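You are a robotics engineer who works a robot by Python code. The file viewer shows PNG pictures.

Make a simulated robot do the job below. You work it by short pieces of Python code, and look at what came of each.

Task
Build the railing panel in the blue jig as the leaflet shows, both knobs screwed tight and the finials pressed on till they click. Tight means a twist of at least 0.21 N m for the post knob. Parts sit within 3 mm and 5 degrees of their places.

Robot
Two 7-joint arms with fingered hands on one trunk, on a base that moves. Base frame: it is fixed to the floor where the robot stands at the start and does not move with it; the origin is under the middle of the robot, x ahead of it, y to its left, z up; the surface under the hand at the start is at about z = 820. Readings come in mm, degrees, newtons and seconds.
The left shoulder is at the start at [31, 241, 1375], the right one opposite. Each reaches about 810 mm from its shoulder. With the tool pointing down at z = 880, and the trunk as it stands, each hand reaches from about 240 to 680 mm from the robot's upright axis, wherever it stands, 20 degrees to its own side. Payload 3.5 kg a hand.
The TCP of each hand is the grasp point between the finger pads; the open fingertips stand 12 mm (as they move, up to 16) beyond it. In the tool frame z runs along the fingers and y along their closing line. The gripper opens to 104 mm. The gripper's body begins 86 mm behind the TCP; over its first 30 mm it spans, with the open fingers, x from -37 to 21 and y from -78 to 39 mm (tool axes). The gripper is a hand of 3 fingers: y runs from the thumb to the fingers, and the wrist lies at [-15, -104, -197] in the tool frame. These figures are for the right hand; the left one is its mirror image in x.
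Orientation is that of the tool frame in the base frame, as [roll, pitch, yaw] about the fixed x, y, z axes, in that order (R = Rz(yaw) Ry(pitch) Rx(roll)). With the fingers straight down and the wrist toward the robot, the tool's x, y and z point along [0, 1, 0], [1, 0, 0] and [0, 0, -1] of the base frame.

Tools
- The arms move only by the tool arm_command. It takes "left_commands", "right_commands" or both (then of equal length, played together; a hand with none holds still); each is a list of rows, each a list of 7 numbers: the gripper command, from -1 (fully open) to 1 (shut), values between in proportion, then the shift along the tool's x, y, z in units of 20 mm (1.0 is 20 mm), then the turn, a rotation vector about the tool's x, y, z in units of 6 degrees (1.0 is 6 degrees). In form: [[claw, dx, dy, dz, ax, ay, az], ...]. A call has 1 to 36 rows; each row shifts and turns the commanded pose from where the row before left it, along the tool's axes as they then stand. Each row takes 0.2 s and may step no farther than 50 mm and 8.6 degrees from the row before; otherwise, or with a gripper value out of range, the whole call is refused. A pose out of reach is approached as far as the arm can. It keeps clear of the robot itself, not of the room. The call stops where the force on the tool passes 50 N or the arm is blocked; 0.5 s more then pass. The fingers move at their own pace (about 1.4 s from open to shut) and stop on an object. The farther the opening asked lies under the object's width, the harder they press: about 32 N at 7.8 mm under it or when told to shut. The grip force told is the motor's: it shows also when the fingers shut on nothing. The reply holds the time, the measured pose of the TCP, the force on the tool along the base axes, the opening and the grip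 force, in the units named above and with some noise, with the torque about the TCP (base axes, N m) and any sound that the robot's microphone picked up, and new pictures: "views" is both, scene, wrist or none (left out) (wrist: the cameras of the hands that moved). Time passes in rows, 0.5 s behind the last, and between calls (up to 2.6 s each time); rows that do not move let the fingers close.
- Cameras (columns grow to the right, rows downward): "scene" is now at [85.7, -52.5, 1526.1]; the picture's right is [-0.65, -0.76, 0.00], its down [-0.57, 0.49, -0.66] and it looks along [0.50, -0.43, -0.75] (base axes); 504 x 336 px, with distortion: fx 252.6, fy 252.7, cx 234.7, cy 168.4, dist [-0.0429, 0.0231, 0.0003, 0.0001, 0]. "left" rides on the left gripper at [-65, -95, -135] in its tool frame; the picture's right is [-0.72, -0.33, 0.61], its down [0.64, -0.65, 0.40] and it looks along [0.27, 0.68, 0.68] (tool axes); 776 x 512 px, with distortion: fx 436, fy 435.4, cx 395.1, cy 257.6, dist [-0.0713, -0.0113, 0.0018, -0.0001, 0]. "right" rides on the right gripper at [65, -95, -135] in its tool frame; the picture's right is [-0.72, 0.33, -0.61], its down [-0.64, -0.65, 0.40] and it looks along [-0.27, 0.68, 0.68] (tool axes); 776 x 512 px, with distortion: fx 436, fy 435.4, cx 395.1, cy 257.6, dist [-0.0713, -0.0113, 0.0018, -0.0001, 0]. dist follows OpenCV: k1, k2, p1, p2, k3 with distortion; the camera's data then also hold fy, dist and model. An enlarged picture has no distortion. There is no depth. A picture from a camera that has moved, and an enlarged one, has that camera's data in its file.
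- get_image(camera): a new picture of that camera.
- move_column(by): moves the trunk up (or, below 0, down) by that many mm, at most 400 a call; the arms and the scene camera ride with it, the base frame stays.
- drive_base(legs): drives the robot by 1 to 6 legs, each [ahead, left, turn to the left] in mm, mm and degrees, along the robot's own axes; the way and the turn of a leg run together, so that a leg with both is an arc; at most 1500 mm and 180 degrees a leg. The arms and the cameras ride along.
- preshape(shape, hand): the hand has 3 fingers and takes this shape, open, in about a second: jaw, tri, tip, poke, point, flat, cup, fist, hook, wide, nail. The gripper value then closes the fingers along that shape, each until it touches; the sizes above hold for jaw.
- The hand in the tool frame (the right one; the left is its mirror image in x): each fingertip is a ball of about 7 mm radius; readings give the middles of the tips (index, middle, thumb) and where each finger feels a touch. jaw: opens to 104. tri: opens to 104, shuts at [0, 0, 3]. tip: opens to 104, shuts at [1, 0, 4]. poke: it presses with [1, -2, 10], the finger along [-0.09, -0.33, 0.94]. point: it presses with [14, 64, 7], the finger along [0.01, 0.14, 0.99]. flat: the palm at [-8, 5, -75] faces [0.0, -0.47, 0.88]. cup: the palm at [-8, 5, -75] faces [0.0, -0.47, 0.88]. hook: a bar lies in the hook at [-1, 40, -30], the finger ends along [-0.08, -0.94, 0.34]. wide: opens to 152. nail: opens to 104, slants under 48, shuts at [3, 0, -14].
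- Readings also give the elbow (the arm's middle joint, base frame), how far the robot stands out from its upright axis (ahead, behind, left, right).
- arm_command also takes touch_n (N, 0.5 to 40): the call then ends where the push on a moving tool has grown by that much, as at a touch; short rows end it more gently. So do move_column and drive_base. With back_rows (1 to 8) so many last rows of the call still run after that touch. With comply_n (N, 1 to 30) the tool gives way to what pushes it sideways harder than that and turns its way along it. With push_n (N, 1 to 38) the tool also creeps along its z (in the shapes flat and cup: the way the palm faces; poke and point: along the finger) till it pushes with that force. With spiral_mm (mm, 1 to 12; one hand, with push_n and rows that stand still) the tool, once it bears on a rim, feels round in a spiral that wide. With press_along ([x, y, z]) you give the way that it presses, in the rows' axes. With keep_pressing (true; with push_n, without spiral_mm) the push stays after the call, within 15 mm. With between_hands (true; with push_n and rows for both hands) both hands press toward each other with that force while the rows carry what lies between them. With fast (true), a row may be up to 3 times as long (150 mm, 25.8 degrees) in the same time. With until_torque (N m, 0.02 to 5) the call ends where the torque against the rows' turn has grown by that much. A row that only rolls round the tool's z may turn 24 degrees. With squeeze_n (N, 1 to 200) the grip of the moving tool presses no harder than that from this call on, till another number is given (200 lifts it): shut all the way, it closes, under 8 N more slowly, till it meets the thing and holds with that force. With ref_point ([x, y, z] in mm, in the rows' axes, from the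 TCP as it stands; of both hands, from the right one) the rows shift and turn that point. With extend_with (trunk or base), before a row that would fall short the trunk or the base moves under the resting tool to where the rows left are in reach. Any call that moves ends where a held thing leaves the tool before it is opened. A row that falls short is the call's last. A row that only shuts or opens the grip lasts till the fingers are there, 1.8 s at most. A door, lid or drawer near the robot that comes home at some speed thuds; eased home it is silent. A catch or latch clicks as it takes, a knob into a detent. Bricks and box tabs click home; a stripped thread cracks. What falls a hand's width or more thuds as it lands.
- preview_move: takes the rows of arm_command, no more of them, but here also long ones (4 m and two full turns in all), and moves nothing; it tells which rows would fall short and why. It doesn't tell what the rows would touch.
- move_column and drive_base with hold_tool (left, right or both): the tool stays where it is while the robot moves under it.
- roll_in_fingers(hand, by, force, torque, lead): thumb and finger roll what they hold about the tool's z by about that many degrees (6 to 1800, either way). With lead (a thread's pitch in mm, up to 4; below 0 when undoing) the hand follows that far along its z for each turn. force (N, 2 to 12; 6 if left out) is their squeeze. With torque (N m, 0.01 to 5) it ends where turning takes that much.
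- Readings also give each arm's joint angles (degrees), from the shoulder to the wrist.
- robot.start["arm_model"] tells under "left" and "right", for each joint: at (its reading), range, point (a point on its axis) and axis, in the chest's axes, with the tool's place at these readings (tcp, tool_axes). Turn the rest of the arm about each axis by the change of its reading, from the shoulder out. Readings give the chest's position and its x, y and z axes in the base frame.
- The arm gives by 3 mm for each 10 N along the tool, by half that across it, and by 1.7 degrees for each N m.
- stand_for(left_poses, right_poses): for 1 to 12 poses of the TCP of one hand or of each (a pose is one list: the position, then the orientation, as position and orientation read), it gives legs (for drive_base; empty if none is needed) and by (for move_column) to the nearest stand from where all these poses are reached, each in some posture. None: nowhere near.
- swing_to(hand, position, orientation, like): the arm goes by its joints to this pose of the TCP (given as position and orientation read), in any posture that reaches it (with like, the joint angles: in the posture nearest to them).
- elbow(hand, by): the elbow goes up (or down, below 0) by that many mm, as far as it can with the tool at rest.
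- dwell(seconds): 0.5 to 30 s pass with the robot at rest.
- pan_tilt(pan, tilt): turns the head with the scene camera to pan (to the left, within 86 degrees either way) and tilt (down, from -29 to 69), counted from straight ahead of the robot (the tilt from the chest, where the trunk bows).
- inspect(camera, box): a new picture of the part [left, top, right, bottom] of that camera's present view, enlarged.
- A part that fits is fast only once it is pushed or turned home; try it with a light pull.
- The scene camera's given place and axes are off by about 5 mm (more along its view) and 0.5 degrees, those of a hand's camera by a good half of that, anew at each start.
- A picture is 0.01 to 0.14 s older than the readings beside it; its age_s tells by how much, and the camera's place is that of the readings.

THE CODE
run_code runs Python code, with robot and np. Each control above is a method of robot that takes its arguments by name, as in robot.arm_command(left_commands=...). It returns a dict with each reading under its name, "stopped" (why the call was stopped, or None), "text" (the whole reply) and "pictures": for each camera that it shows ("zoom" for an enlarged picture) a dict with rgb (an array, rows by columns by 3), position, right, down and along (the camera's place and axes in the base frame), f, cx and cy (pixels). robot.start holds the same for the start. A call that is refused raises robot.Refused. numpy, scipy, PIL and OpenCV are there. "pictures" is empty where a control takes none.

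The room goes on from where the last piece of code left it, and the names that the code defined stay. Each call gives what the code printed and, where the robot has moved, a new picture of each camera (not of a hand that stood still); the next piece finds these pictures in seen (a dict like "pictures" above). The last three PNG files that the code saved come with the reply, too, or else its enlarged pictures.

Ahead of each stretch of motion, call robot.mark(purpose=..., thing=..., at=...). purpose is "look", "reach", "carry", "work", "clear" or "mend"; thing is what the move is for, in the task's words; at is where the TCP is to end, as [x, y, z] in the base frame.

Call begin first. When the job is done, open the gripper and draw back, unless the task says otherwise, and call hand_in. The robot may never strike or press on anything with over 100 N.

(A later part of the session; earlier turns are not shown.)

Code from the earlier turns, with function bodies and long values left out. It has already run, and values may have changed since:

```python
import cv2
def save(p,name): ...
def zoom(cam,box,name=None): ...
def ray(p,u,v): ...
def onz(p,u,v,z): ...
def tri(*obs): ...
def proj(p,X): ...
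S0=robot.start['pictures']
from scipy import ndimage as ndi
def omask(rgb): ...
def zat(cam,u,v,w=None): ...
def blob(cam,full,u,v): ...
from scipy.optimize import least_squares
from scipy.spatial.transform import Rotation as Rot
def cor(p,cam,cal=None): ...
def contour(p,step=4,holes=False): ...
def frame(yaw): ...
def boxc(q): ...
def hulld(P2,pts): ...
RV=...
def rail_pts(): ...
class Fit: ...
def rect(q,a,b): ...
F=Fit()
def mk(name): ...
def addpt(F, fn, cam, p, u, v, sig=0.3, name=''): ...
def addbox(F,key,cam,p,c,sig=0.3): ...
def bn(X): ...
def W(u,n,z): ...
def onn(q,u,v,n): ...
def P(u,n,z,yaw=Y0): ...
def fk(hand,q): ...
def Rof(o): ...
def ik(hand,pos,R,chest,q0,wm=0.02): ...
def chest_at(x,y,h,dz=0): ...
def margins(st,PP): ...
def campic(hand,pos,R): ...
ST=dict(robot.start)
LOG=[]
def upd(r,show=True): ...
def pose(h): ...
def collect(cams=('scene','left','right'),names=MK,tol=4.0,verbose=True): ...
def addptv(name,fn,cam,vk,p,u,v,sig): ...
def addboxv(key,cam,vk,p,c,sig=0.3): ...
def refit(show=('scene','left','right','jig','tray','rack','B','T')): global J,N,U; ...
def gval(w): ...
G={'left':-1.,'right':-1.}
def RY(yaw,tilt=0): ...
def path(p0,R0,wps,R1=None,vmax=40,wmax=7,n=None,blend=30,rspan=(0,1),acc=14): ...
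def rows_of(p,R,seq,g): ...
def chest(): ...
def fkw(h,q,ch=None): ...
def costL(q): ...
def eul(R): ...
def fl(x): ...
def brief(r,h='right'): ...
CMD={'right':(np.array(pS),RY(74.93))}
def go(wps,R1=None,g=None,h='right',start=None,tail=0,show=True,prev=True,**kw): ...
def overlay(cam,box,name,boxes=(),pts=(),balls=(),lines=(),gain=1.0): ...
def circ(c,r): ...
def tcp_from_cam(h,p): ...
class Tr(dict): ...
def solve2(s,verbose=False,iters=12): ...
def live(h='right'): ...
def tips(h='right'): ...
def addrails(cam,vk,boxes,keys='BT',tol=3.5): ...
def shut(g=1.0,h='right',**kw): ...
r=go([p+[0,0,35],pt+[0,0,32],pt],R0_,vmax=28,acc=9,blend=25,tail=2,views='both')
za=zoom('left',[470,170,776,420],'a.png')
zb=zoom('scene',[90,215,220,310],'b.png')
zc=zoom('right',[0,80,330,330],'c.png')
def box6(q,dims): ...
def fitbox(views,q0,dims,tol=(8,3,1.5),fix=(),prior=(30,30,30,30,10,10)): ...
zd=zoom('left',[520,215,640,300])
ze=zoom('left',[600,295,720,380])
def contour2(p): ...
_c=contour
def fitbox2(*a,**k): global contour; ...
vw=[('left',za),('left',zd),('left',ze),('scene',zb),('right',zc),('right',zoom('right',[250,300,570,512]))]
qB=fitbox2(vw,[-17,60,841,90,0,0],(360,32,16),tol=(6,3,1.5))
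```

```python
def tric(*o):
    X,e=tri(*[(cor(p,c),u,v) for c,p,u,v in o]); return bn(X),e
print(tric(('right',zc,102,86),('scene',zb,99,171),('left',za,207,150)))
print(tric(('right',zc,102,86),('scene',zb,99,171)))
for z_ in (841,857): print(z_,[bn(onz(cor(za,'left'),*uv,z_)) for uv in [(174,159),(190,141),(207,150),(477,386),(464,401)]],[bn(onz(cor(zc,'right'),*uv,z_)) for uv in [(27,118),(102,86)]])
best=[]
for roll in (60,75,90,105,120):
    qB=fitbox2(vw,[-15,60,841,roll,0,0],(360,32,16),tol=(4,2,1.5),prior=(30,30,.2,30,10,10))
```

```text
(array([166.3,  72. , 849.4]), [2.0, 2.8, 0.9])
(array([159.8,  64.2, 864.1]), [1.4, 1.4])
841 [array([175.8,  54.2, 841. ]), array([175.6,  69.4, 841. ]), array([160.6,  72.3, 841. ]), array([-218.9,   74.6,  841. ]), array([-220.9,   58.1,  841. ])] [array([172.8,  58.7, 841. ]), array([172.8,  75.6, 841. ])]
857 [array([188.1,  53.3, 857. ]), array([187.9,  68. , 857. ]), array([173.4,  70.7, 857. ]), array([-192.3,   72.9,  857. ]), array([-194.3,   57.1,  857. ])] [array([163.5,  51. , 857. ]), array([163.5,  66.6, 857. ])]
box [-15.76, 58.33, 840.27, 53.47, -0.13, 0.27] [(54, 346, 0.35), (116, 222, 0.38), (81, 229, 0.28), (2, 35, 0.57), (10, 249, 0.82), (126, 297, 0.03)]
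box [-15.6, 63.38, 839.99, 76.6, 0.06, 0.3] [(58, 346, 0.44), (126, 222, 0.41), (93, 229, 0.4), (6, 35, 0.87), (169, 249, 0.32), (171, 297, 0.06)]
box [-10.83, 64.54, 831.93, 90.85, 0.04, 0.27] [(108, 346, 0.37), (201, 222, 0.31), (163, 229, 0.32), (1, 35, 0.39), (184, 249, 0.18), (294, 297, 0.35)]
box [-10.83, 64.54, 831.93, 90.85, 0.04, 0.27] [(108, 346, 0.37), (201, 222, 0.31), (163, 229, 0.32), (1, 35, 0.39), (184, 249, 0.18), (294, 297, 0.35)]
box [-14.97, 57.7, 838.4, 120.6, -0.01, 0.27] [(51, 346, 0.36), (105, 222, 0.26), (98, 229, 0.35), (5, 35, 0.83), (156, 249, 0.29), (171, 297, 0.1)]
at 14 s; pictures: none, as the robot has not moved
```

```python
collect(tol=6)
for k in list(F.v)[-3:]:
    if k[0]=='v': F.pri[k]=(np.zeros(6),np.array([1,1,1,.1,.1,.1]))
refit(show=('left','right','jig'))
for r_ in LOG:
    print(r_['time_s'],bn(r_['left_position']),r_['left_orientation'],r_['robot x, y, heading'],r_['chest position'])
p,R=live('left'); print(bn(p),eul(R)); p,R=live('right'); print(bn(p),eul(R))
```

```text
[('scene', 'jigFL', np.float64(0.1), np.float64(0.96)), ('scene', 'jigNL', np.float64(0.1), np.float64(0.99)), ('scene', 'jigNR', np.float64(0.2), np.float64(1.01)), ('scene', 'stNL', np.float64(0.1), np.float64(1.04)), ('scene', 'rackNL', np.float64(0.2), np.float64(1.01)), ('scene', 'trayNL', np.float64(0.1), np.float64(1.02)), ('left', 'jigFL', np.float64(0.4), np.float64(1.04)), ('left', 'jigNL', np.float64(0.4), np.float64(1.08)), ('left', 'jigNR', np.float64(0.3), np.float64(1.2)), ('left', 'stNL', np.float64(0.3), np.float64(1.14)), ('left', 'stNR', np.float64(0.4), np.float64(1.08)), ('left', 'rackNL', np.float64(0.4), np.float64(1.21)), ('left', 'trayNL', np.float64(0.2), np.float64(1.2)), ('right', 'stNL', np.float64(3.3), np.float64(1.14)), ('right',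 'rackNL', np.float64(2.8), np.float64(1.27))]
left [-0.98, 2.55, -2.42, 0.04, -0.05, -0.25] +- [1.03, 1.03, 1.11, 0.05, 0.06, 0.08]
right [3.67, -3.13, 2.22, 0.06, -0.21, 0.22] +- [0.7, 0.65, 1.45, 0.08, 0.07, 0.06]
jig [431.13, -166.73, 836.77, -14.92, 207.12, 42.04] +- [0.89, 0.95, 0.98, 0.07, 0.13, 0.05]
views {'v7': [0.1, -0.4, 0.3, 0.2, 0.1, 0.1], 'v8': [0.1, 0.0, -0.1, 0.1, 0.0, 0.0], 'v9': [-0.2, 0.2, -0.1, -0.0, -0.2, -0.3], 'v10': [1.9, -0.9, 1.7, 0.8, 0.6, 0.1]}
bad [('T_right_v7', 4.2)] t 1
1.4 [  79.5  119.2 1284.1] [-179.9, 0.0, 90.2] [47.4, -69.0, 0.0] [58.6, -70.1, 1375.8]
3.6 [ 420.3  -21.5 1137.5] [-108.0, 9.8, 159.7] [47.6, -69.3, 0.0] [56.1, -69.0, 1375.4]
6.5 [ 421.   -21.  1137.2] [-108.0, 9.7, 159.5] [47.6, -69.3, 0.0] [56.1, -69.0, 1375.5]
8.2 [ 421.   -21.  1137.1] [-108.0, 9.7, 159.6] [47.6, -69.3, 0.0] [56.1, -69.0, 1375.9]
9.4 [ 421.1  -20.9 1137.1] [-108.0, 9.7, 159.6] [47.6, -69.3, 0.0] [56.2, -69.0, 1375.9]
11.6 [ 421.2  -20.9 1137.1] [-108.0, 9.7, 159.6] [47.6, -69.3, 0.0] [56.2, -68.9, 1375.9]
13.6 [ 420.5  -20.2 1137.3] [-108.0, 9.7, 159.7] [47.6, -69.4, 0.0] [58.5, -69.6, 1375.7]
[ 417.4  -22.9 1136.1] [-107.77982053989788, 9.78159772375778, 159.709159322931]
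[-12.   51.6 908.7] [179.65696584503357, -0.22923139782867602, 74.81225294246812]
at 14 s; pictures: 193_zoom.png, 195_zoom.png, 196_zoom.png
```

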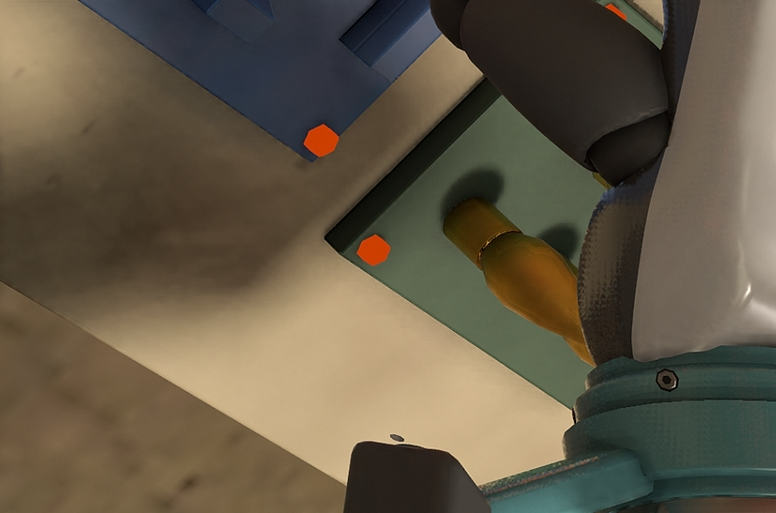

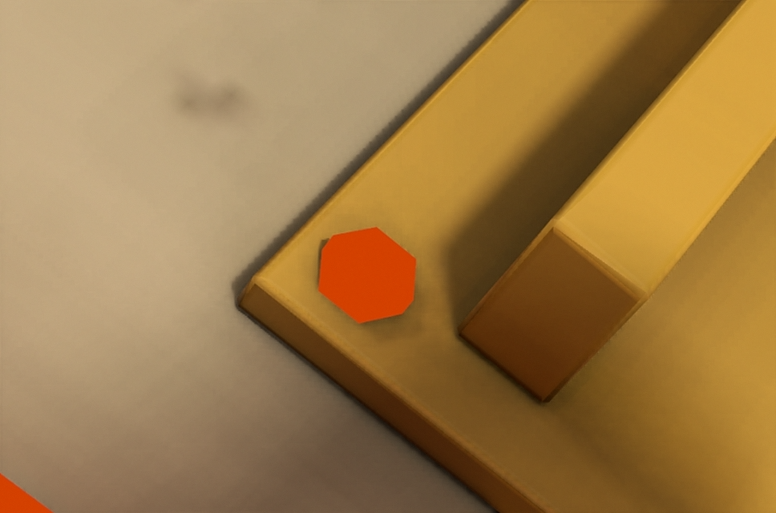

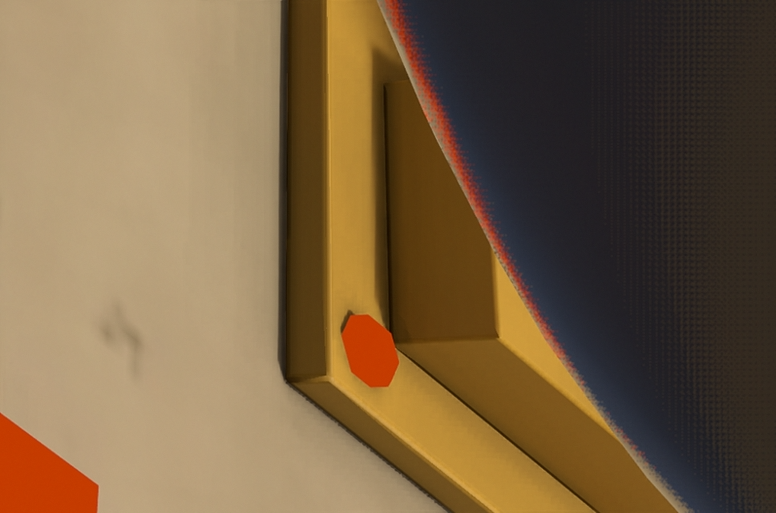

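```python
robot.mark(purpose='mend',thing='bottom rail',at=fl(pose('right')[0]))
r=upd(robot.dwell(seconds=1.0),False); brief(r)
for h in('left','right'):
    p,R=live(h); P_,R_=pose(h); c=robot.get_image(camera=h)['pictures'][h]
    print(h,bn(p),bn(P_),np.round(eul(R),2).tolist(),ST[h+'_orientation'],'mount',R_.T@(c['position']-P_))
collect(cams=('left','right'),tol=6)
```

```text
t 14.9 stopped None | bench [-13.5  52.8 909.6] rot(u,n,z) [-0.4  0.3 -0.3] F [0.5, 0.0, -0.1] T [0.0, 0.0, 0.0] w 0.1 gf 32.1 
   tips [[6.8, 4.8, 3.9], [-10.5, 2.0, 2.9], [-1.7, 1.9, 1.1]] q [30.8, 25.8, -65.5, 99.2, 0.1, -81.0, 80.1]
   >> right_mean force: [-0.01, 0.01, -0.07]
left [ 417.3  -22.7 1136.2] [ 420.5  -21.  1137.1] [-107.78, 9.78, 159.71] [-108.1, 9.7, 159.7] mount [ -66.2  -95.5 -132.3]
right [-12.4  51.8 908.5] [-13.5  52.8 909.6] [179.69, -0.21, 74.8] [179.6, -0.3, 74.8] mount [  68.3  -96.1 -134.4]
[('left', 'jigFL', np.float64(0.3), np.float64(1.04)), ('left', 'jigNL', np.float64(0.3), np.float64(1.07)), ('left', 'jigNR', np.float64(0.4), np.float64(1.21)), ('left', 'stNL', np.float64(0.3), np.float64(1.13)), ('left', 'stNR', np.float64(0.5), np.float64(1.09)), ('left', 'rackNL', np.float64(0.5), np.float64(1.22)), ('left', 'trayNL', np.float64(0.3), np.float64(1.19)), ('right', 'stNL', np.float64(3.1), np.float64(1.14)), ('right', 'stNR', np.float64(2.7), np.float64(1.19)), ('right', 'rackNL', np.float64(2.7), np.float64(1.27))]
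at 15 s; pictures: scene, right, 215_zoom.png, 216_zoom.png, 217_zoom.png
```

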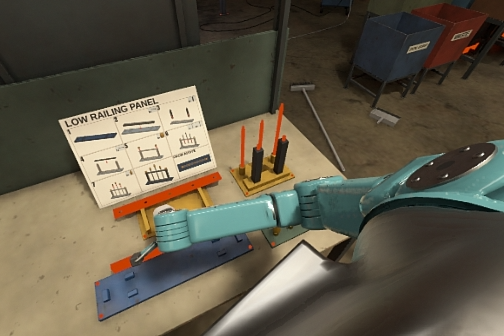

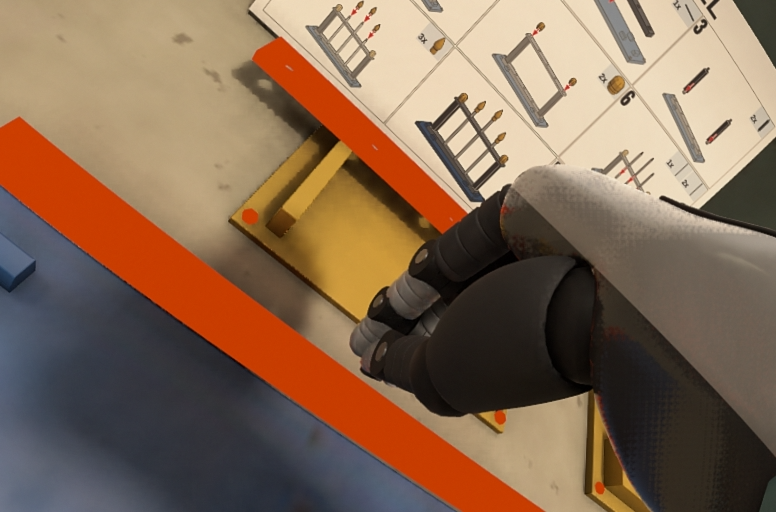

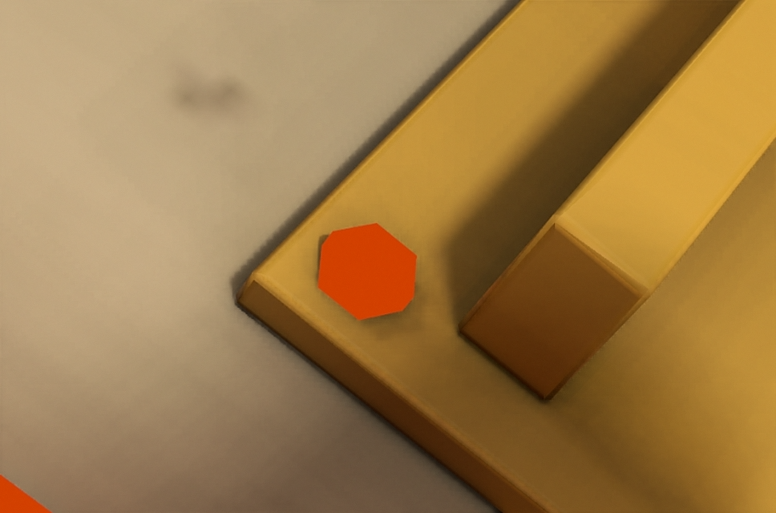

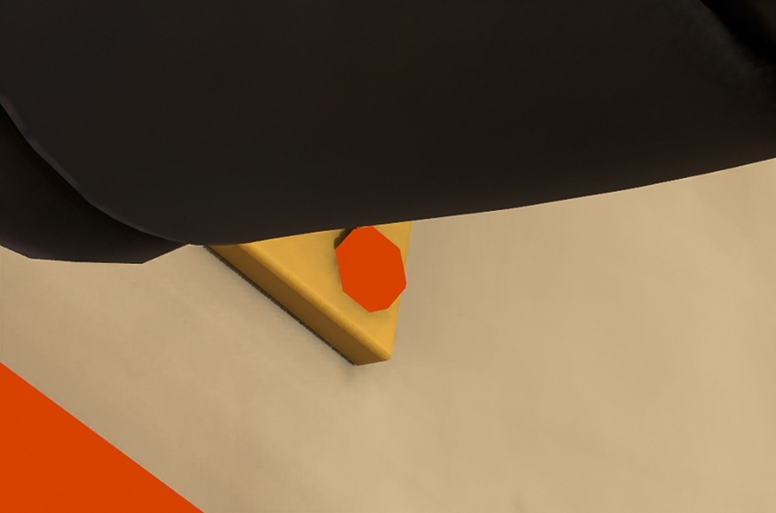

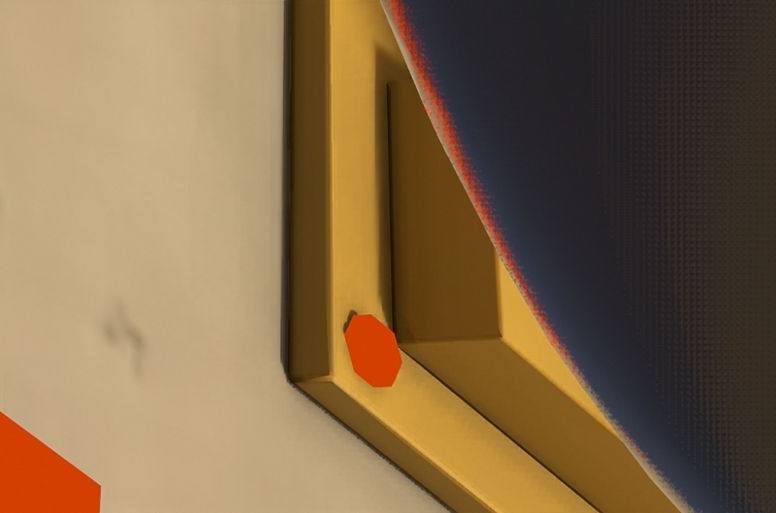

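```python
def viewpic(vk):
    for n,t in F.terms:
        if n.endswith('_'+vk):
            d=dict(zip(t.__code__.co_freevars,[c.cell_contents for c in t.__closure__])); return d['cam'],d['p']
MNT={'right':np.array([67.4,-95.35,-135.45]),'left':np.array([-67.4,-95.35,-135.45])}
def axes_of(p): return np.stack([p['right'],p['down'],p['along']],1)
MR={h:RY(90.07).T@axes_of(S0[h]) for h in('left','right')}
MR={h:Rof(robot.start[h+'_orientation']).T@axes_of(S0[h]) for h in('left','right')}
print(np.round(MR['left'],4).tolist(),np.round(MR['right'],4).tolist())
def off_from_reading(cam,p,rd):
    P_=np.array(rd[cam+'_position']);R_=Rof(rd[cam+'_orientation']);A=axes_of(p)
    return np.r_[A.T@(P_+R_@MNT[cam]-p['position']),Rot.from_matrix(A.T@R_@MR[cam]).as_rotvec(degrees=True)]
T_={r_['time_s']:r_ for r_ in LOG}; T_[0]=robot.start
VT={'v0left':0,'v0right':0,'v2':1.4,'v3':1.4,'v5':6.5,'v6':6.5,'v7':8.2,'v9':14.9,'v10':14.9,'v11':14.9,'v12':14.9}
def total():
    return sum(float(np.sum(2*2.25*(np.sqrt(1+np.ravel(t(F.v))**2/2.25)-1))) for n,t in F.terms)+sum(float(np.sum(((F.v[k]-m)/s)**2)) for k,(m,s) in F.pri.items())
for H in (0,1,2):
    print('--- H',H)
    for vk,t in VT.items():
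        cam,p=viewpic(vk); o=off_from_reading(cam,p,T_[t])
        if H==1: print(vk,cam,np.round(o,2).tolist())
        F.pri[vk]=(o*[[0]*6,[1]*6,[1,1,1,0,0,0]][H],np.array([.4,.4,.4,.05,.05,.05]))
    refit(show=('scene','left','right','jig')); print(total(),{k:np.round((F.v[k]-F.pri[k][0])*[1,1,1,10,10,10],1).tolist() for k in VT})
```

```text
[[-0.7176, 0.6419, 0.2701], [-0.3257, -0.6521, 0.6846], [0.6156, 0.4033, 0.677]] [[-0.7202, -0.6399, -0.268], [0.3252, -0.6527, 0.6843], [-0.6128, 0.4058, 0.6782]]
--- H 0
scene [3.9, -2.43, -7.2, 0.29, -0.38, -0.01] +- [1.21, 1.01, 1.54, 0.07, 0.08, 0.06]
left [-1.94, 3.25, -2.46, 0.03, -0.02, -0.36] +- [1.01, 0.99, 1.08, 0.05, 0.05, 0.08]
right [4.8, -3.61, 2.44, 0.11, -0.32, 0.12] +- [0.66, 0.61, 1.42, 0.07, 0.06, 0.06]
jig [430.93, -166.49, 837.02, -14.82, 207.2, 42.04] +- [0.86, 0.93, 0.95, 0.07, 0.13, 0.05]
views {'v9': [-0.1, -0.0, -0.0, 0.0, -0.0, -0.2], 'v10': [0.9, -0.5, 0.6, 0.5, 0.6, -0.1], 'v11': [-0.1, -0.0, 0.0, 0.1, -0.1, -0.2], 'v12': [1.0, -0.4, 0.7, 0.6, 0.6, -0.1]}
bad [('T_right_v7', 4.2)] t 2
120.1592740616681 {'v0left': [0.1, -0.1, 0.3, 0.2, 0.1, 0.2], 'v0right': [-0.5, 0.5, -0.4, -0.5, -0.4, -0.2], 'v2': [0.0, 0.3, -0.1, -0.5, 0.1, 0.3], 'v3': [0.1, 0.0, 0.0, -0.1, 0.1, 0.2], 'v5': [-0.1, -0.1, -0.2, 0.1, -0.1, -0.2], 'v6': [-0.6, 0.3, -0.6, -0.5, -0.6, 0.3], 'v7': [-0.7, -0.1, -0.1, 0.0, -0.4, 0.1], 'v9': [-0.1, -0.0, -0.0, 0.0, -0.0, -0.2], 'v10': [0.9, -0.5, 0.6, 0.5, 0.6, -0.1], 'v11': [-0.1, -0.0, 0.0, 0.1, -0.1, -0.2], 'v12': [1.0, -0.4, 0.7, 0.6, 0.6, -0.1]}
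--- H 1
v0left left [-0.71, -0.16, 0.24, -0.0, -0.0, -0.0]
v0right right [-0.4, -0.15, -0.2, 0.0, 0.0, 0.0]
v2 left [-0.01, -0.03, -0.44, -0.14, -0.09, 0.06]
v3 right [-0.02, 0.07, -0.11, -0.03, -0.02, 0.12]
v5 left [-1.28, -2.93, -2.5, 0.04, -0.26, 0.09]
v6 right [-1.77, -0.31, -1.36, -0.08, -0.04, 0.03]
v7 right [-0.8, -1.6, -1.39, 0.03, -0.04, 0.19]
v9 left [-0.93, -2.25, -2.42, 0.17, -0.26, -0.11]
v10 right [1.67, -0.17, 0.38, 0.06, -0.0, 0.07]
v11 left [-1.12, -2.14, -2.31, 0.17, -0.26, -0.11]
v12 right [1.54, -0.3, 0.05, 0.09, -0.0, 0.09]
scene [2.87, 0.63, -4.14, 0.34, -0.42, 0.01] +- [1.21, 1.01, 1.54, 0.07, 0.08, 0.06]
left [-1.93, 3.43, 2.06, -0.06, 0.19, -0.35] +- [1.01, 0.99, 1.08, 0.05, 0.05, 0.08]
right [1.45, -2.43, 5.53, 0.23, -0.21, 0.09] +- [0.65, 0.61, 1.42, 0.07, 0.06, 0.06]
jig [432.01, -165.35, 833.58, -14.81, 207.06, 42.03] +- [0.86, 0.93, 0.95, 0.07, 0.13, 0.05]
views {'v9': [-1.1, -2.2, -2.6, 1.3, -2.6, -0.7], 'v10': [1.6, -0.7, 0.3, 0.9, -0.1, 0.8], 'v11': [-1.2, -2.2, -2.4, 1.4, -2.5, -0.6], 'v12': [1.5, -0.6, 0.2, 1.2, -0.1, 0.9]}
bad [('T_right_v7', 4.1)] t 1
91.74529514638837 {'v0left': [0.1, 0.1, 0.1, -0.0, -0.0, 0.3], 'v0right': [-0.3, 0.4, -0.4, -0.5, -0.5, 0.2], 'v2': [-0.0, -0.1, 0.0, 0.1, -0.0, -0.1], 'v3': [0.1, -0.2, -0.1, 0.2, 0.1, -0.2], 'v5': [0.1, 0.1, 0.1, 0.6, 0.1, -1.3], 'v6': [0.5, -0.2, -0.1, 0.0, 0.4, 0.5], 'v7': [-0.0, 0.7, 0.6, -0.3, 0.1, -0.7], 'v9': [-0.2, 0.0, -0.1, -0.4, 0.0, 0.5], 'v10': [-0.1, -0.5, -0.1, 0.4, -0.1, 0.1], 'v11': [-0.1, -0.0, -0.1, -0.3, 0.1, 0.5], 'v12': [-0.0, -0.3, 0.2, 0.3, -0.1, 0.1]}
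--- H 2
scene [2.83, -0.78, -5.84, 0.35, -0.43, 0.02] +- [1.21, 1.01, 1.54, 0.07, 0.08, 0.06]
left [-1.53, 4.06, -0.17, 0.06, -0.06, -0.36] +- [1.01, 0.99, 1.08, 0.05, 0.05, 0.08]
right [2.76, -3.78, 4.1, 0.21, -0.22, 0.16] +- [0.65, 0.61, 1.42, 0.07, 0.06, 0.06]
jig [432.27, -165.23, 835.78, -14.82, 207.09, 42.04] +- [0.86, 0.93, 0.95, 0.07, 0.13, 0.05]
views {'v9': [-1.1, -2.4, -2.4, 0.1, -0.0, -0.2], 'v10': [1.6, -0.8, 0.4, 0.5, -0.1, 0.1], 'v11': [-1.1, -2.3, -2.3, 0.2, 0.0, -0.2], 'v12': [1.6, -0.9, 0.4, 0.6, -0.1, 0.0]}
bad [('T_right_v7', 4.3)] t 1
85.33665302597285 {'v0left': [0.1, -0.1, 0.0, 0.1, 0.3, 0.1], 'v0right': [-0.3, 0.5, -0.4, -0.4, -0.4, -0.4], 'v2': [-0.2, 0.3, -0.0, -0.4, -0.2, 0.4], 'v3': [0.1, -0.2, -0.1, 0.1, 0.1, 0.2], 'v5': [0.1, 0.2, 0.0, 0.0, -0.1, -0.2], 'v6': [0.4, 0.2, -0.2, -0.4, 0.4, 0.3], 'v7': [-0.0, 0.6, 0.5, -0.3, 0.1, -0.1], 'v9': [-0.1, -0.1, -0.0, 0.1, -0.0, -0.2], 'v10': [-0.1, -0.7, 0.0, 0.5, -0.1, 0.1], 'v11': [-0.0, -0.2, -0.0, 0.2, 0.0, -0.2], 'v12': [0.0, -0.6, 0.3, 0.6, -0.1, 0.0]}
at 15 s; pictures: none, as the robot has not moved
```

```python
def fixp(p,cam):
    if cam=='scene': return p
    q=dict(p); P_,R_=pose(cam); Rc=axes_of(p)@MR[cam].T
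    Rm=R_@Rot.from_rotvec(0.7*Rot.from_matrix(R_.T@Rc).as_rotvec()).as_matrix()
    q['position']=P_+Rm@MNT[cam]; return q
def zoom(cam,box,name=None):
    p=robot.inspect(camera=cam,box=[int(b) for b in box])['pictures']['zoom']
    if name: save(p,name)
    return fixp(p,cam)
def tips(h='right'):
    p,R=pose(h); return [p+R@np.array(t) for t in ST[h+'_fingertips']]
# fingertip ends seen in the right camera (view 7) tie its mount to the hand
for nm,t,uv in [('idx',[6.3,32.2,4.1],(408,119)),('mid',[-10.8,32.4,4.2],(469,168))]:
    zq=dict(robot.inspect(camera='right',box=[270,240,490,470])['pictures']['zoom']); zq.pop('rgb')
    zq['position']=MNT['right']; zq['right'],zq['down'],zq['along']=MR['right'].T
    addpt(F,lambda V,t=t:np.array(t),'right',zq,*uv,0.6,nm)
refit(show=('scene','left','right','jig','stand','T'))
Y0=90+F.v['jig'][3]; R0_=RY(Y0)
def fitbox(views,q0,dims,tol=(4,2,1.2),prior=(30,30,30,30,10,10),cf=contour2):
    q=np.array(q0,float); data=[]
    for cam,p in views:
        cs=[c for c in cf(p) if len(c)>30]
        if cs: data.append((cor(p,cam),np.concatenate(cs)))
    def res(q,sel=None):
        X=box6(q,dims); out=[]
        for i,(c,pts) in enumerate(data):
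            d=(X.mean(0)-c['position'])@c['along']; out.append(hulld(proj(c,X),pts if sel is None else pts[sel[i]])*d/c['f'])
        return out
    for t in tol:
        sel=[np.abs(e)<t for e in res(q)]
        def f(x):
            e=np.concatenate(res(x,sel)); return np.r_[e/np.sqrt(1+np.abs(e)/(t/4))/1.5,(x-q0)/np.array(prior)]
        q=least_squares(f,q).x
    print('box',np.round(q,2).tolist(),[(int(s.sum()),len(s),round(float(np.sqrt(np.mean(e**2))),2)) for s,e in zip(sel,res(q,sel)) if s.sum()])
    return q
vw=[('left',zoom('left',[520,215,640,300])),('left',zoom('left',[620,310,720,380])),('scene',zoom('scene',[90,225,174,281])),('right',zoom('right',[0,80,330,330])),('right',zoom('right',[250,300,570,512]))]
qB=fitbox(vw,[-15.5,62,839,90,0,0.7],(360,32,16),prior=(30,30,5,.3,.1,10))
st_edge=[W(70,121.3,F.v['stand'][2]-1.3),W(-170,121.3,F.v['stand'][2]-1.3)]
overlay('left',[520,215,700,380],'a.png',[box6(qB,(360,32,16))],lines=[st_edge],balls=[(t,7) for t in tips()]); overlay('right',[0,80,600,512],'b.png',[box6(qB,(360,32,16))],lines=[st_edge]);
```

```text
scene [3.28, -1.14, -5.38, 0.34, -0.44, 0.01] +- [1.15, 0.92, 1.47, 0.07, 0.08, 0.06]
left [-1.0, 4.07, 0.14, 0.06, -0.05, -0.38] +- [0.9, 0.96, 1.05, 0.05, 0.05, 0.08]
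right [3.26, -3.36, 4.51, 0.21, -0.24, 0.16] +- [0.43, 0.46, 1.35, 0.07, 0.06, 0.06]
jig [432.32, -165.87, 835.57, -14.81, 207.1, 42.05] +- [0.79, 0.77, 0.93, 0.07, 0.13, 0.05]
stand [591.61, -259.76, 829.65, -14.84, 112.03, 50.0] +- [1.24, 0.79, 0.93, 0.07, 0.08, 1.0]
T [640.1, -272.51, 859.97, -14.81, 360.0, 31.98, 7.98] +- [0.81, 0.77, 0.97, 0.08, 0.1, 0.04, 0.05]
views {'v9': [-1.1, -2.3, -2.4, 0.1, -0.1, -0.2], 'v10': [1.5, -0.9, 0.4, 0.6, -0.1, 0.1], 'v11': [-1.1, -2.3, -2.3, 0.2, -0.0, -0.1], 'v12': [1.5, -0.9, 0.4, 0.6, -0.2, 0.0]}
bad [('T_right_v7', 4.3)] t 1
box [-16.18, 63.44, 837.46, 90.05, 0.0, 0.27] [(222, 222, 0.04), (148, 213, 0.19), (46, 60, 0.44), (184, 249, 0.09), (299, 299, 0.05)]
at 15 s; pictures: a.png, b.png
```

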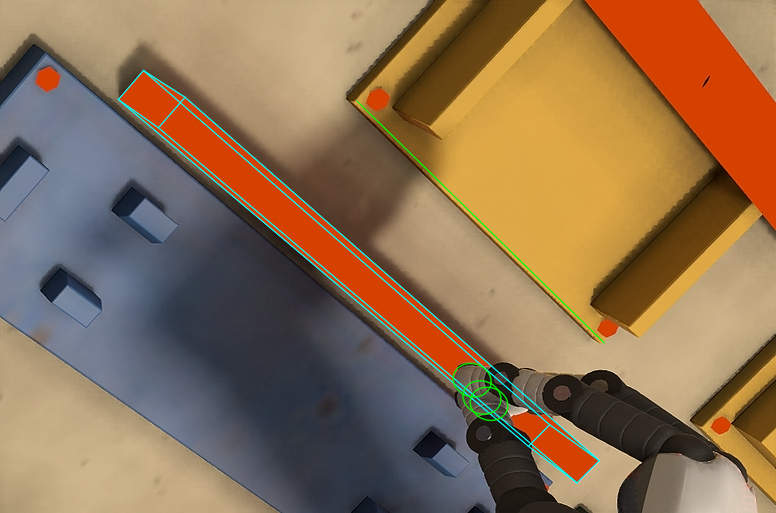

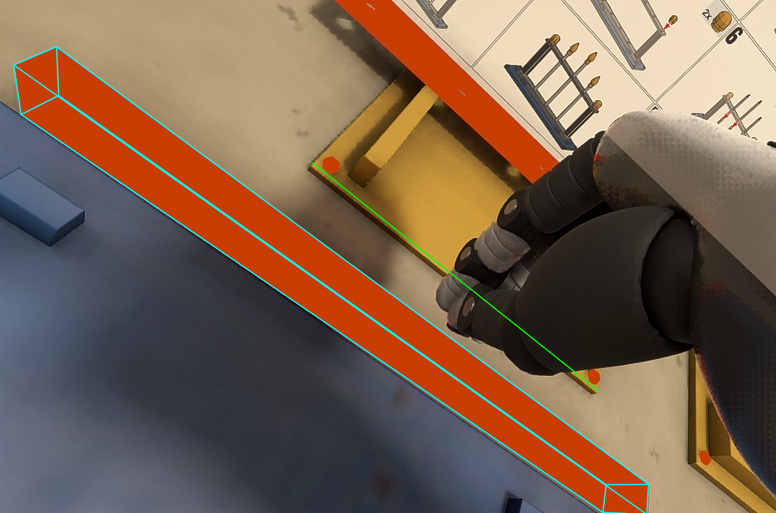

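```python
ZT=821.7; pv=71.4
def th(dn,dz): return W(-16.5,pv+dn+32.9,ZT+dz+3)
p,R=pose('right')
robot.mark(purpose='mend',thing='bottom rail',at=fl(th(-3,31.5)))
s1=path(p,R,[th(-28,62),th(-28,26)],R0_,vmax=14,acc=7,blend=15)
s2=[(th(*x),R0_) for x in [(-25,26),(-21,27.3),(-16.5,29),(-12,30.2),(-7.5,31),(-3,31.5),(-3,31.5),(-3,31.5)]]
rows=rows_of(p,R,s1+s2,gval(50)); print(len(s1),[bn(x[0]) for x in s1])
r=upd(robot.arm_command(right_commands=rows),False); G['right']=gval(50); brief(r)
```

```text
7 [array([-14.9,  54.3, 907.3]), array([-15.5,  61.8, 900.3]), array([-16.1,  70.9, 890.4]), array([-16.5,  75.8, 877.8]), array([-16.5,  76.3, 864.3]), array([-16.5,  76.3, 854.1]), array([-16.5,  76.3, 850.7])]
t 18.1 stopped None | bench [-16.5 102.6 855.3] rot(u,n,z) [-0.4  0.3  0.1] F [0.7, 0.2, -1.1] T [0.03, -0.01, -0.04] w 49.8 gf 0.1 
   tips [[6.2, 31.6, 4.1], [-10.6, 32.8, 3.8], [-0.7, -33.3, 2.7]] q [32.8, 21.0, -64.4, 79.0, 0.4, -65.7, 77.7]
   >> right_mean force: [0.12, 0.28, 0.34]
   >> right joints allow a turn about the tool's z of: [70.0, -60.0]
at 18 s; pictures: scene, right
```

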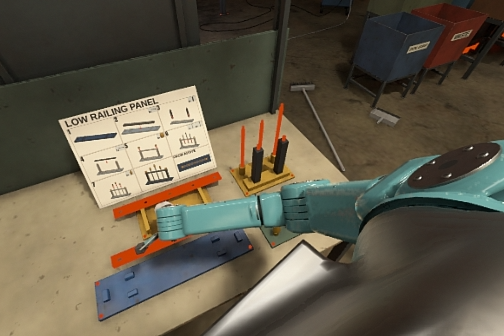

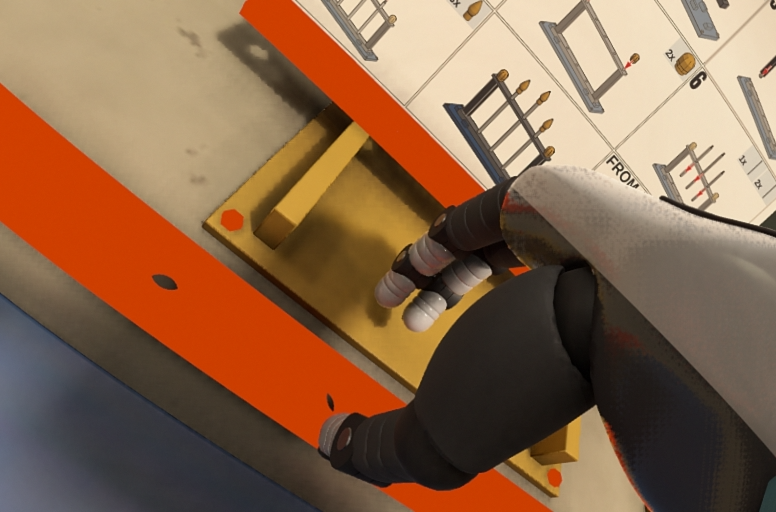

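```python
vw=[('left',zoom('left',[530,195,660,290])),('left',zoom('left',[640,300,760,380])),('scene',zoom('scene',[90,225,174,281])),('right',zoom('right',[0,80,330,440]))]
qB=fitbox(vw,[-16,88,829.7,0,0,0.3],(360,32,16),prior=(30,30,5,.3,.1,10))
overlay('left',[520,195,720,380],'a.png',[box6(qB,(360,32,16))],lines=[st_edge],balls=[(t,7) for t in tips()]); overlay('right',[0,80,600,512],'b.png',[box6(qB,(360,32,16))],lines=[st_edge],pts=[mk('stNL')(F.v),mk('stNR')(F.v)]);
```

```text
box [-15.58, 87.5, 830.66, -0.05, -0.02, 0.28] [(215, 215, 0.16), (58, 177, 0.18), (144, 179, 0.32), (268, 421, 0.38)]
at 18 s; pictures: a.png, b.png
```

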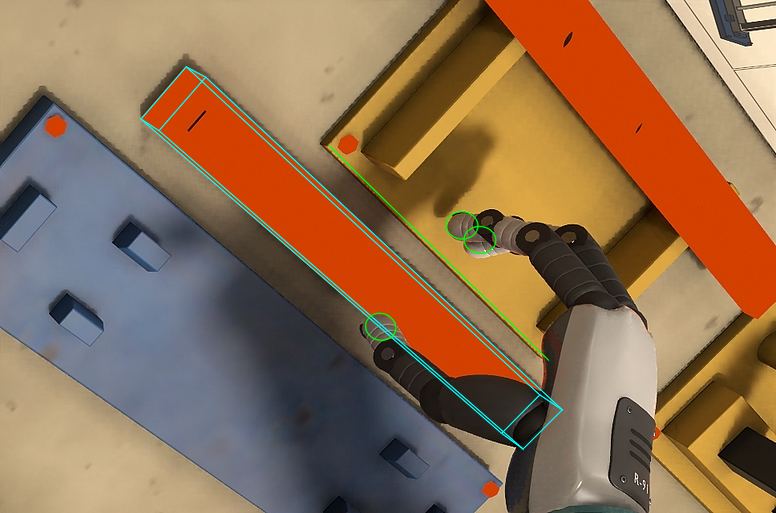

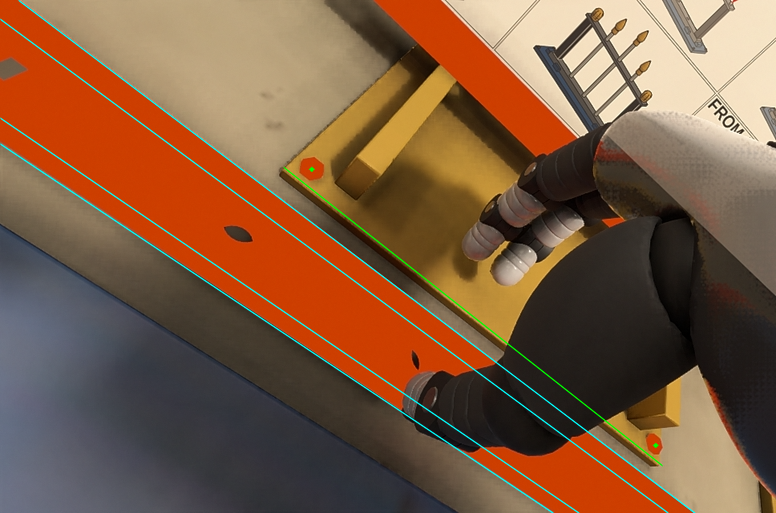

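```python
RT2=RY(Y0+0.25,2.0)
pg=W(-14.6,87.8,832.6)
robot.mark(purpose='mend',thing='bottom rail',at=fl(pg))
r=go([pg+[0,0,22],pg+[0,0,18]],RT2,g=gval(37),vmax=10,acc=8,blend=5,tail=0)
r=go([pg-[0,0,2]],RT2,start=CMD['right'],vmax=3,acc=3,touch_n=3)
```

```text
rows 3 goal [-14.6  87.8 850.6]
t 19.2 stopped None | bench [-13.2  87.8 851.5] rot(u,n,z) [-1.8  0.1  0.1] F [0.3, 0.4, 0.0] T [-0.02, 0.03, -0.03] w 33.9 gf 0.0 
   tips [[5.3, 25.1, 3.9], [-11.3, 24.7, 3.9], [0.2, -25.2, 3.6]] q [30.6, 21.0, -65.1, 81.2, -3.5, -67.0, 80.1]
   >> right joints allow a turn about the tool's z of: [80.0, -60.0]
rows 8 goal [-14.6  87.8 830.6]
t 21.6 stopped stopped in row 8 (right hand): the force on the tool changed by as much as was asked; the commanded pose now lies on the row's line, as far along as the tool got | bench [-14.9  87.  832.9] rot(u,n,z) [-1.6  0.1  0.2] F [0.3, -0.1, -0.4] T [0.0, 0.03, 0.01] w 37.3 gf 0.0 
   tips [[5.3, 25.1, 3.9], [-10.7, 26.8, 3.9], [0.8, -25.5, 2.7]] q [30.9, 19.6, -66.9, 76.2, -4.3, -63.4, 82.2]
   >> right joints allow a turn about the tool's z of: [70.0, -60.0]
   >> stopped in row 8 (right hand): the force on the tool changed by as much as was asked; the commanded pose now lies on the row's line, as far along as the tool got
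at 22 s; pictures: scene, right
```

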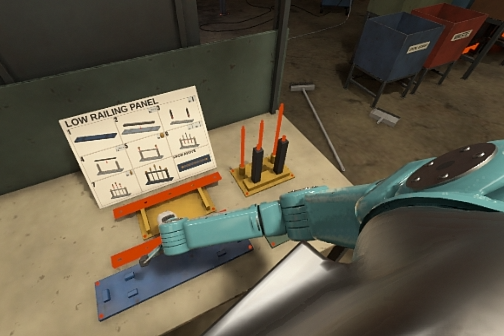

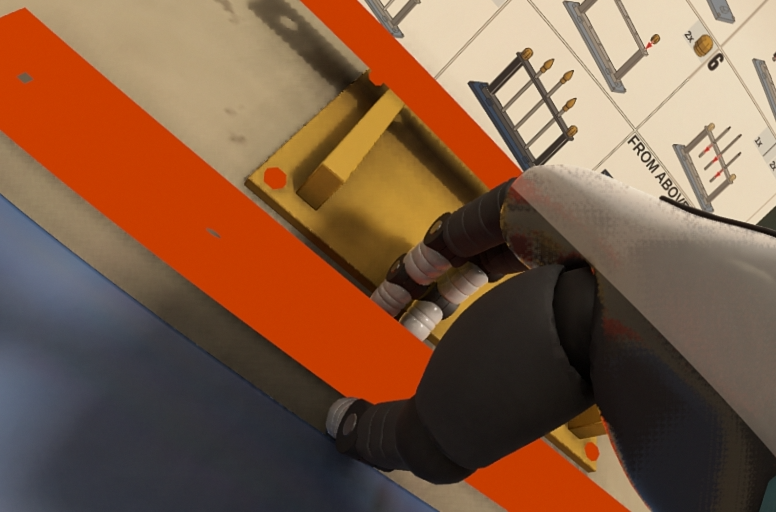

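```python
r=shut(1.0,squeeze_n=16)
p,R=pose('right')
robot.mark(purpose='carry',thing='bottom rail',at=fl(W(1,-1,845)))
r=go([p+[0,0,7]],start=(p,R),vmax=4,acc=3,tail=3)
```

```text
t 22.7 stopped None | bench [-14.6  86.7 832.9] rot(u,n,z) [-1.8  0.1  0.2] F [3.0, -1.0, 0.4] T [-0.03, -0.04, 0.0] w 27.6 gf 16.7 
   tips [[5.9, 21.6, 4.0], [-11.0, 21.9, 4.6], [0.2, -19.8, 3.3]] q [30.8, 19.6, -66.9, 76.3, -4.4, -63.4, 82.3]
   >> right_mean force: [1.09, -0.41, 0.89]
   >> right_touch: [[5.4, 17.5, 4.3], [-11.0, 18.5, 3.5], [0.2, -15.6, 3.1]]
   >> right joints allow a turn about the tool's z of: [70.0, -60.0]
rows 6 goal [-14.6  86.7 839.9]
t 24.0 stopped None | bench [-14.7  86.  836.1] rot(u,n,z) [-1.6  0.   0. ] F [-0.7, 1.0, -11.2] T [0.03, 0.0, 0.01] w 24.8 gf 16.0 
   tips [[6.0, 21.0, 3.5], [-10.5, 20.5, 3.7], [-0.4, -21.4, 2.9]] q [30.8, 19.9, -66.7, 77.3, -4.2, -64.2, 82.0]
   >> right_mean force: [-0.69, -0.12, -10.96]
   >> right_touch: [[6.4, 16.3, 3.7], [-10.7, 15.6, 4.2], [0.2, -16.1, 3.1]]
   >> right joints allow a turn about the tool's z of: [70.0, -60.0]
at 24 s; pictures: scene, right
```

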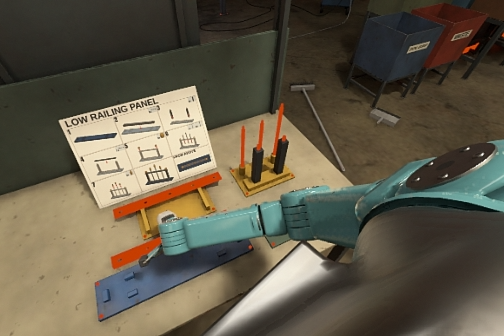

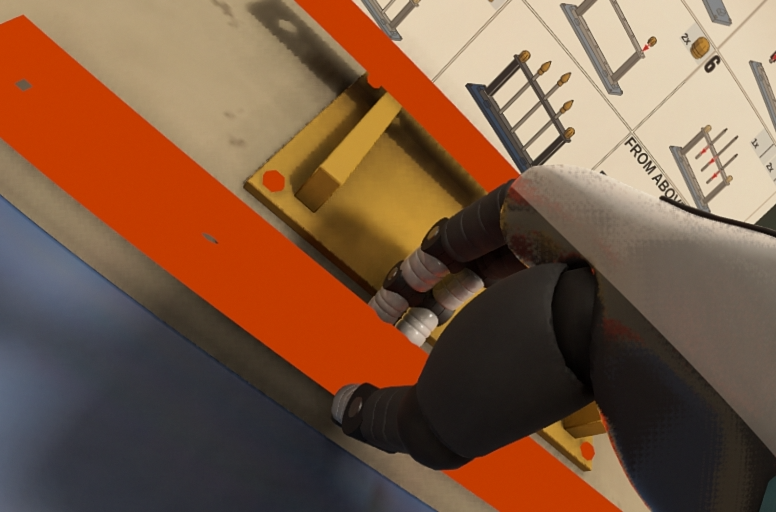

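```python
def railfit(q0,dims=(360,32,16),show=False,prior=(30,30,10,20,5,10),tol=(5,2.5,1.2),cams=('left','right','scene'),cf=contour2):
    vw=[]; X=box6(q0,dims); ends=[X[:4].mean(0),X[4:].mean(0)]
    for cam in cams:
        full=fixp(robot.get_image(camera=cam)['pictures'][cam],cam); H,W_=full['rgb'].shape[:2]
        pts=ends+([ends[1]*0.7+ends[0]*0.3,ends[1]*0.3+ends[0]*0.7] if cam=='right' else [])
        for e in pts:
            u,v=proj(cor(full,cam),e)[0]
            if -20<u<W_+20 and -20<v<H+20: vw.append((cam,zat(cam,u,v,{'right':260,'left':130,'scene':84}[cam])))
    q=fitbox(vw,q0,dims,prior=prior,tol=tol,cf=cf)
    p,R=pose('right'); print('centre in tool',R.T@(W(*q[:3])-p))
    return q
qB1=railfit(qB+[0,0,1,0,0,0])
overlay('left',[520,195,720,380],'a.png',[box6(qB1,(360,32,16))],balls=[(t,7) for t in tips()]); overlay('right',[200,230,520,512],'b.png',[box6(qB1,(360,32,16))],balls=[(t,7) for t in tips()]);
```

```text
box [-16.83, 85.54, 830.27, 0.09, 0.17, 0.26] [(55, 110, 0.34), (148, 179, 0.33), (211, 211, 0.13), (238, 284, 0.04), (140, 339, 0.18), (118, 130, 0.34)]
centre in tool [-2.1 -0.6  5.8]
at 24 s; pictures: a.png, b.png
```

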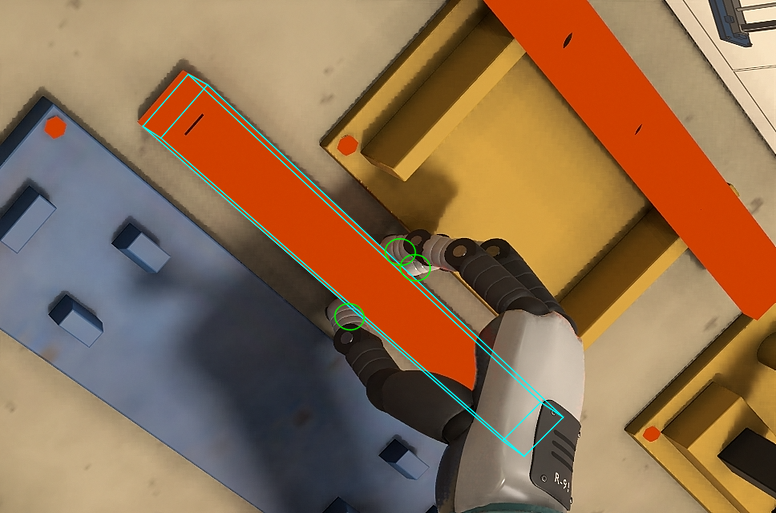

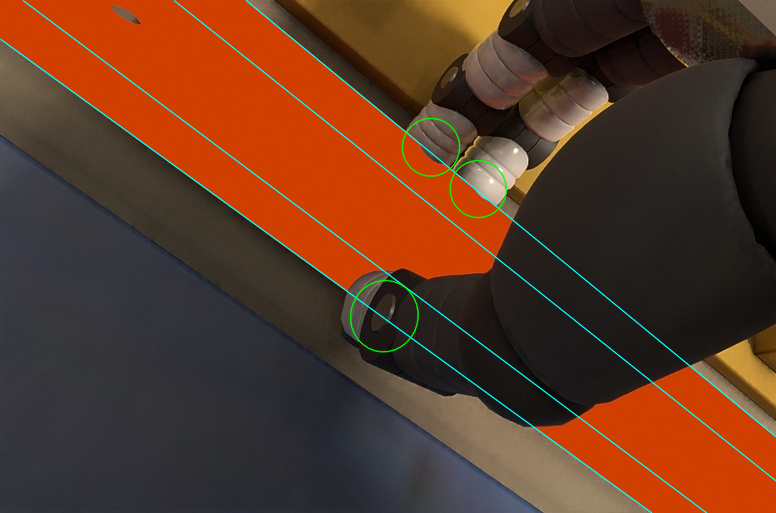

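```python
r=shut(1.0,squeeze_n=32)
p,R=pose('right')
r=go([p+[0,0,6]],start=(p,R),vmax=3,acc=3,tail=3)
qB1=railfit(qB1+[0,0,3,0,0,0])
overlay('left',[520,195,720,380],'a.png',[box6(qB1,(360,32,16))],balls=[(t,7) for t in tips()]); overlay('right',[200,230,520,512],'b.png',[box6(qB1,(360,32,16))],balls=[(t,7) for t in tips()]);
```

```text
t 24.7 stopped None | bench [-15.   87.1 836.2] rot(u,n,z) [-1.7  0.   0. ] F [0.5, -0.2, -9.4] T [0.02, -0.01, -0.1] w 21.4 gf 31.9 
   tips [[7.7, 19.4, 3.6], [-10.5, 20.5, 3.7], [0.5, -19.6, 3.6]] q [30.8, 19.9, -66.7, 77.3, -4.2, -64.2, 82.0]
   >> right_mean force: [-0.45, 0.15, -11.43]
   >> right_touch: [[8.1, 16.1, 4.2], [-10.9, 15.6, 4.2], [1.1, -15.9, 3.0]]
   >> right joints allow a turn about the tool's z of: [70.0, -60.0]
rows 6 goal [-15.   87.1 842.2]
t 26.0 stopped None | bench [-15.3  87.1 839.8] rot(u,n,z) [-1.7 -0.1  0. ] F [0.2, 0.0, -13.0] T [0.03, -0.01, -0.02] w 19.9 gf 32.4 
   tips [[8.2, 19.7, 4.3], [-10.5, 20.5, 3.7], [0.3, -21.3, 3.6]] q [30.9, 20.4, -66.4, 78.5, -3.9, -65.0, 81.6]
   >> right_mean force: [-0.24, -0.14, -12.64]
   >> right_touch: [[8.7, 16.4, 4.3], [-11.3, 16.6, 3.9], [0.6, -16.4, 4.6]]
   >> right joints allow a turn about the tool's z of: [80.0, -60.0]
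box [-14.08, 85.98, 833.08, 0.03, 1.16, 2.29] [(61, 114, 0.29), (179, 179, 0.14), (187, 192, 0.08), (239, 284, 0.04), (140, 296, 0.23), (119, 135, 0.96)]
centre in tool [ 1.2 -1.3  6.7]
at 26 s; pictures: scene, right, a.png, b.png
```

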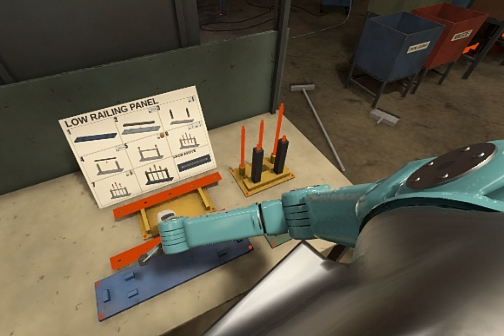

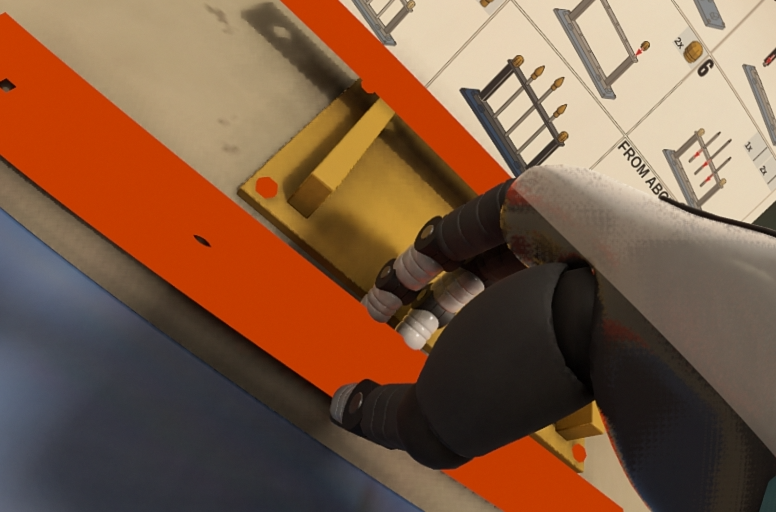

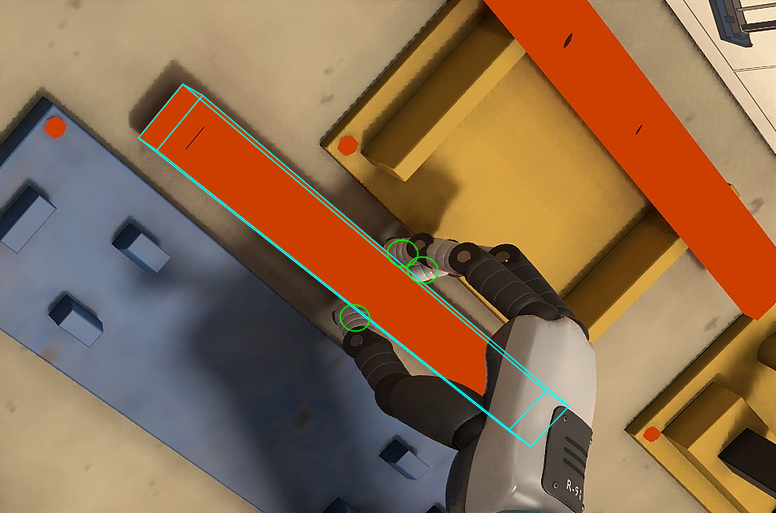

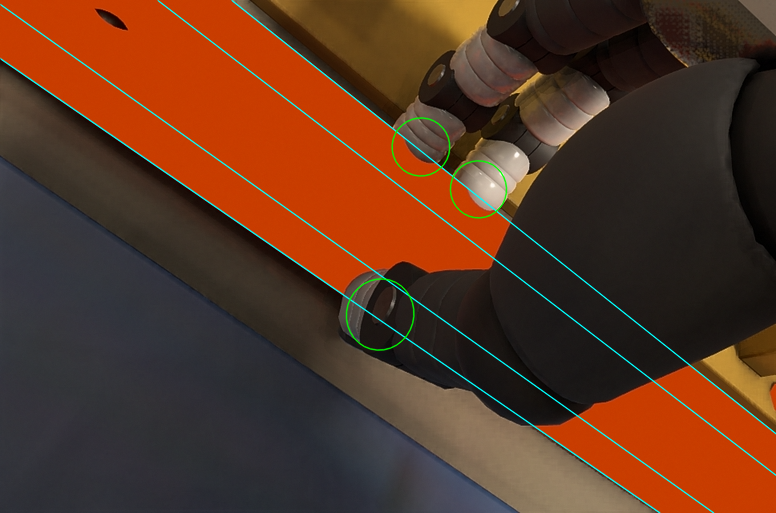

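```python
p,R=pose('right'); RT3=RY(Y0-1.7,2.0)
pt=W(0,0.8,866)
robot.mark(purpose='carry',thing='bottom rail',at=fl(W(0,0.8,848)))
r=go([p+[0,0,28],pt],RT3,start=(p,R),vmax=15,acc=4,blend=14,tail=2)
qB2=railfit([0,0,859,0,1,0.3],tol=(10,5,2.5,1.2))
overlay('left',[470,225,690,420],'a.png',[box6(qB2,(360,32,16))],balls=[(t,7) for t in tips()]); overlay('right',[0,0,620,512],'b.png',[box6(qB2,(360,32,16))],balls=[(t,7) for t in tips()]);
```

```text
rows 14 goal [ -0.    0.8 866. ]
t 28.9 stopped None | bench [  1.8   1.5 870.6] rot(u,n,z) [-2.2  0.1 -1.5] F [0.5, 0.7, -13.4] T [0.06, 0.02, 0.04] w 20.2 gf 31.7 
   tips [[8.5, 18.6, 4.2], [-11.4, 21.1, 5.4], [0.6, -20.0, 2.9]] q [23.5, 21.3, -68.9, 97.3, -11.4, -81.7, 86.3]
   >> right_mean force: [-0.36, -0.14, -13.36]
   >> right_touch: [[7.4, 15.8, 3.9], [-10.3, 15.3, 3.4], [1.2, -15.5, 4.3]]
   >> right joints allow a turn about the tool's z of: [70.0, -90.0]
box [57.49, -2.14, 871.74, 8.07, 5.45, 0.63] [(20, 70, 1.88), (205, 205, 0.07), (67, 185, 1.33), (12, 45, 3.88)]
centre in tool [55.6 -5.  -1.2]
at 29 s; pictures: scene, right, a.png, b.png
```

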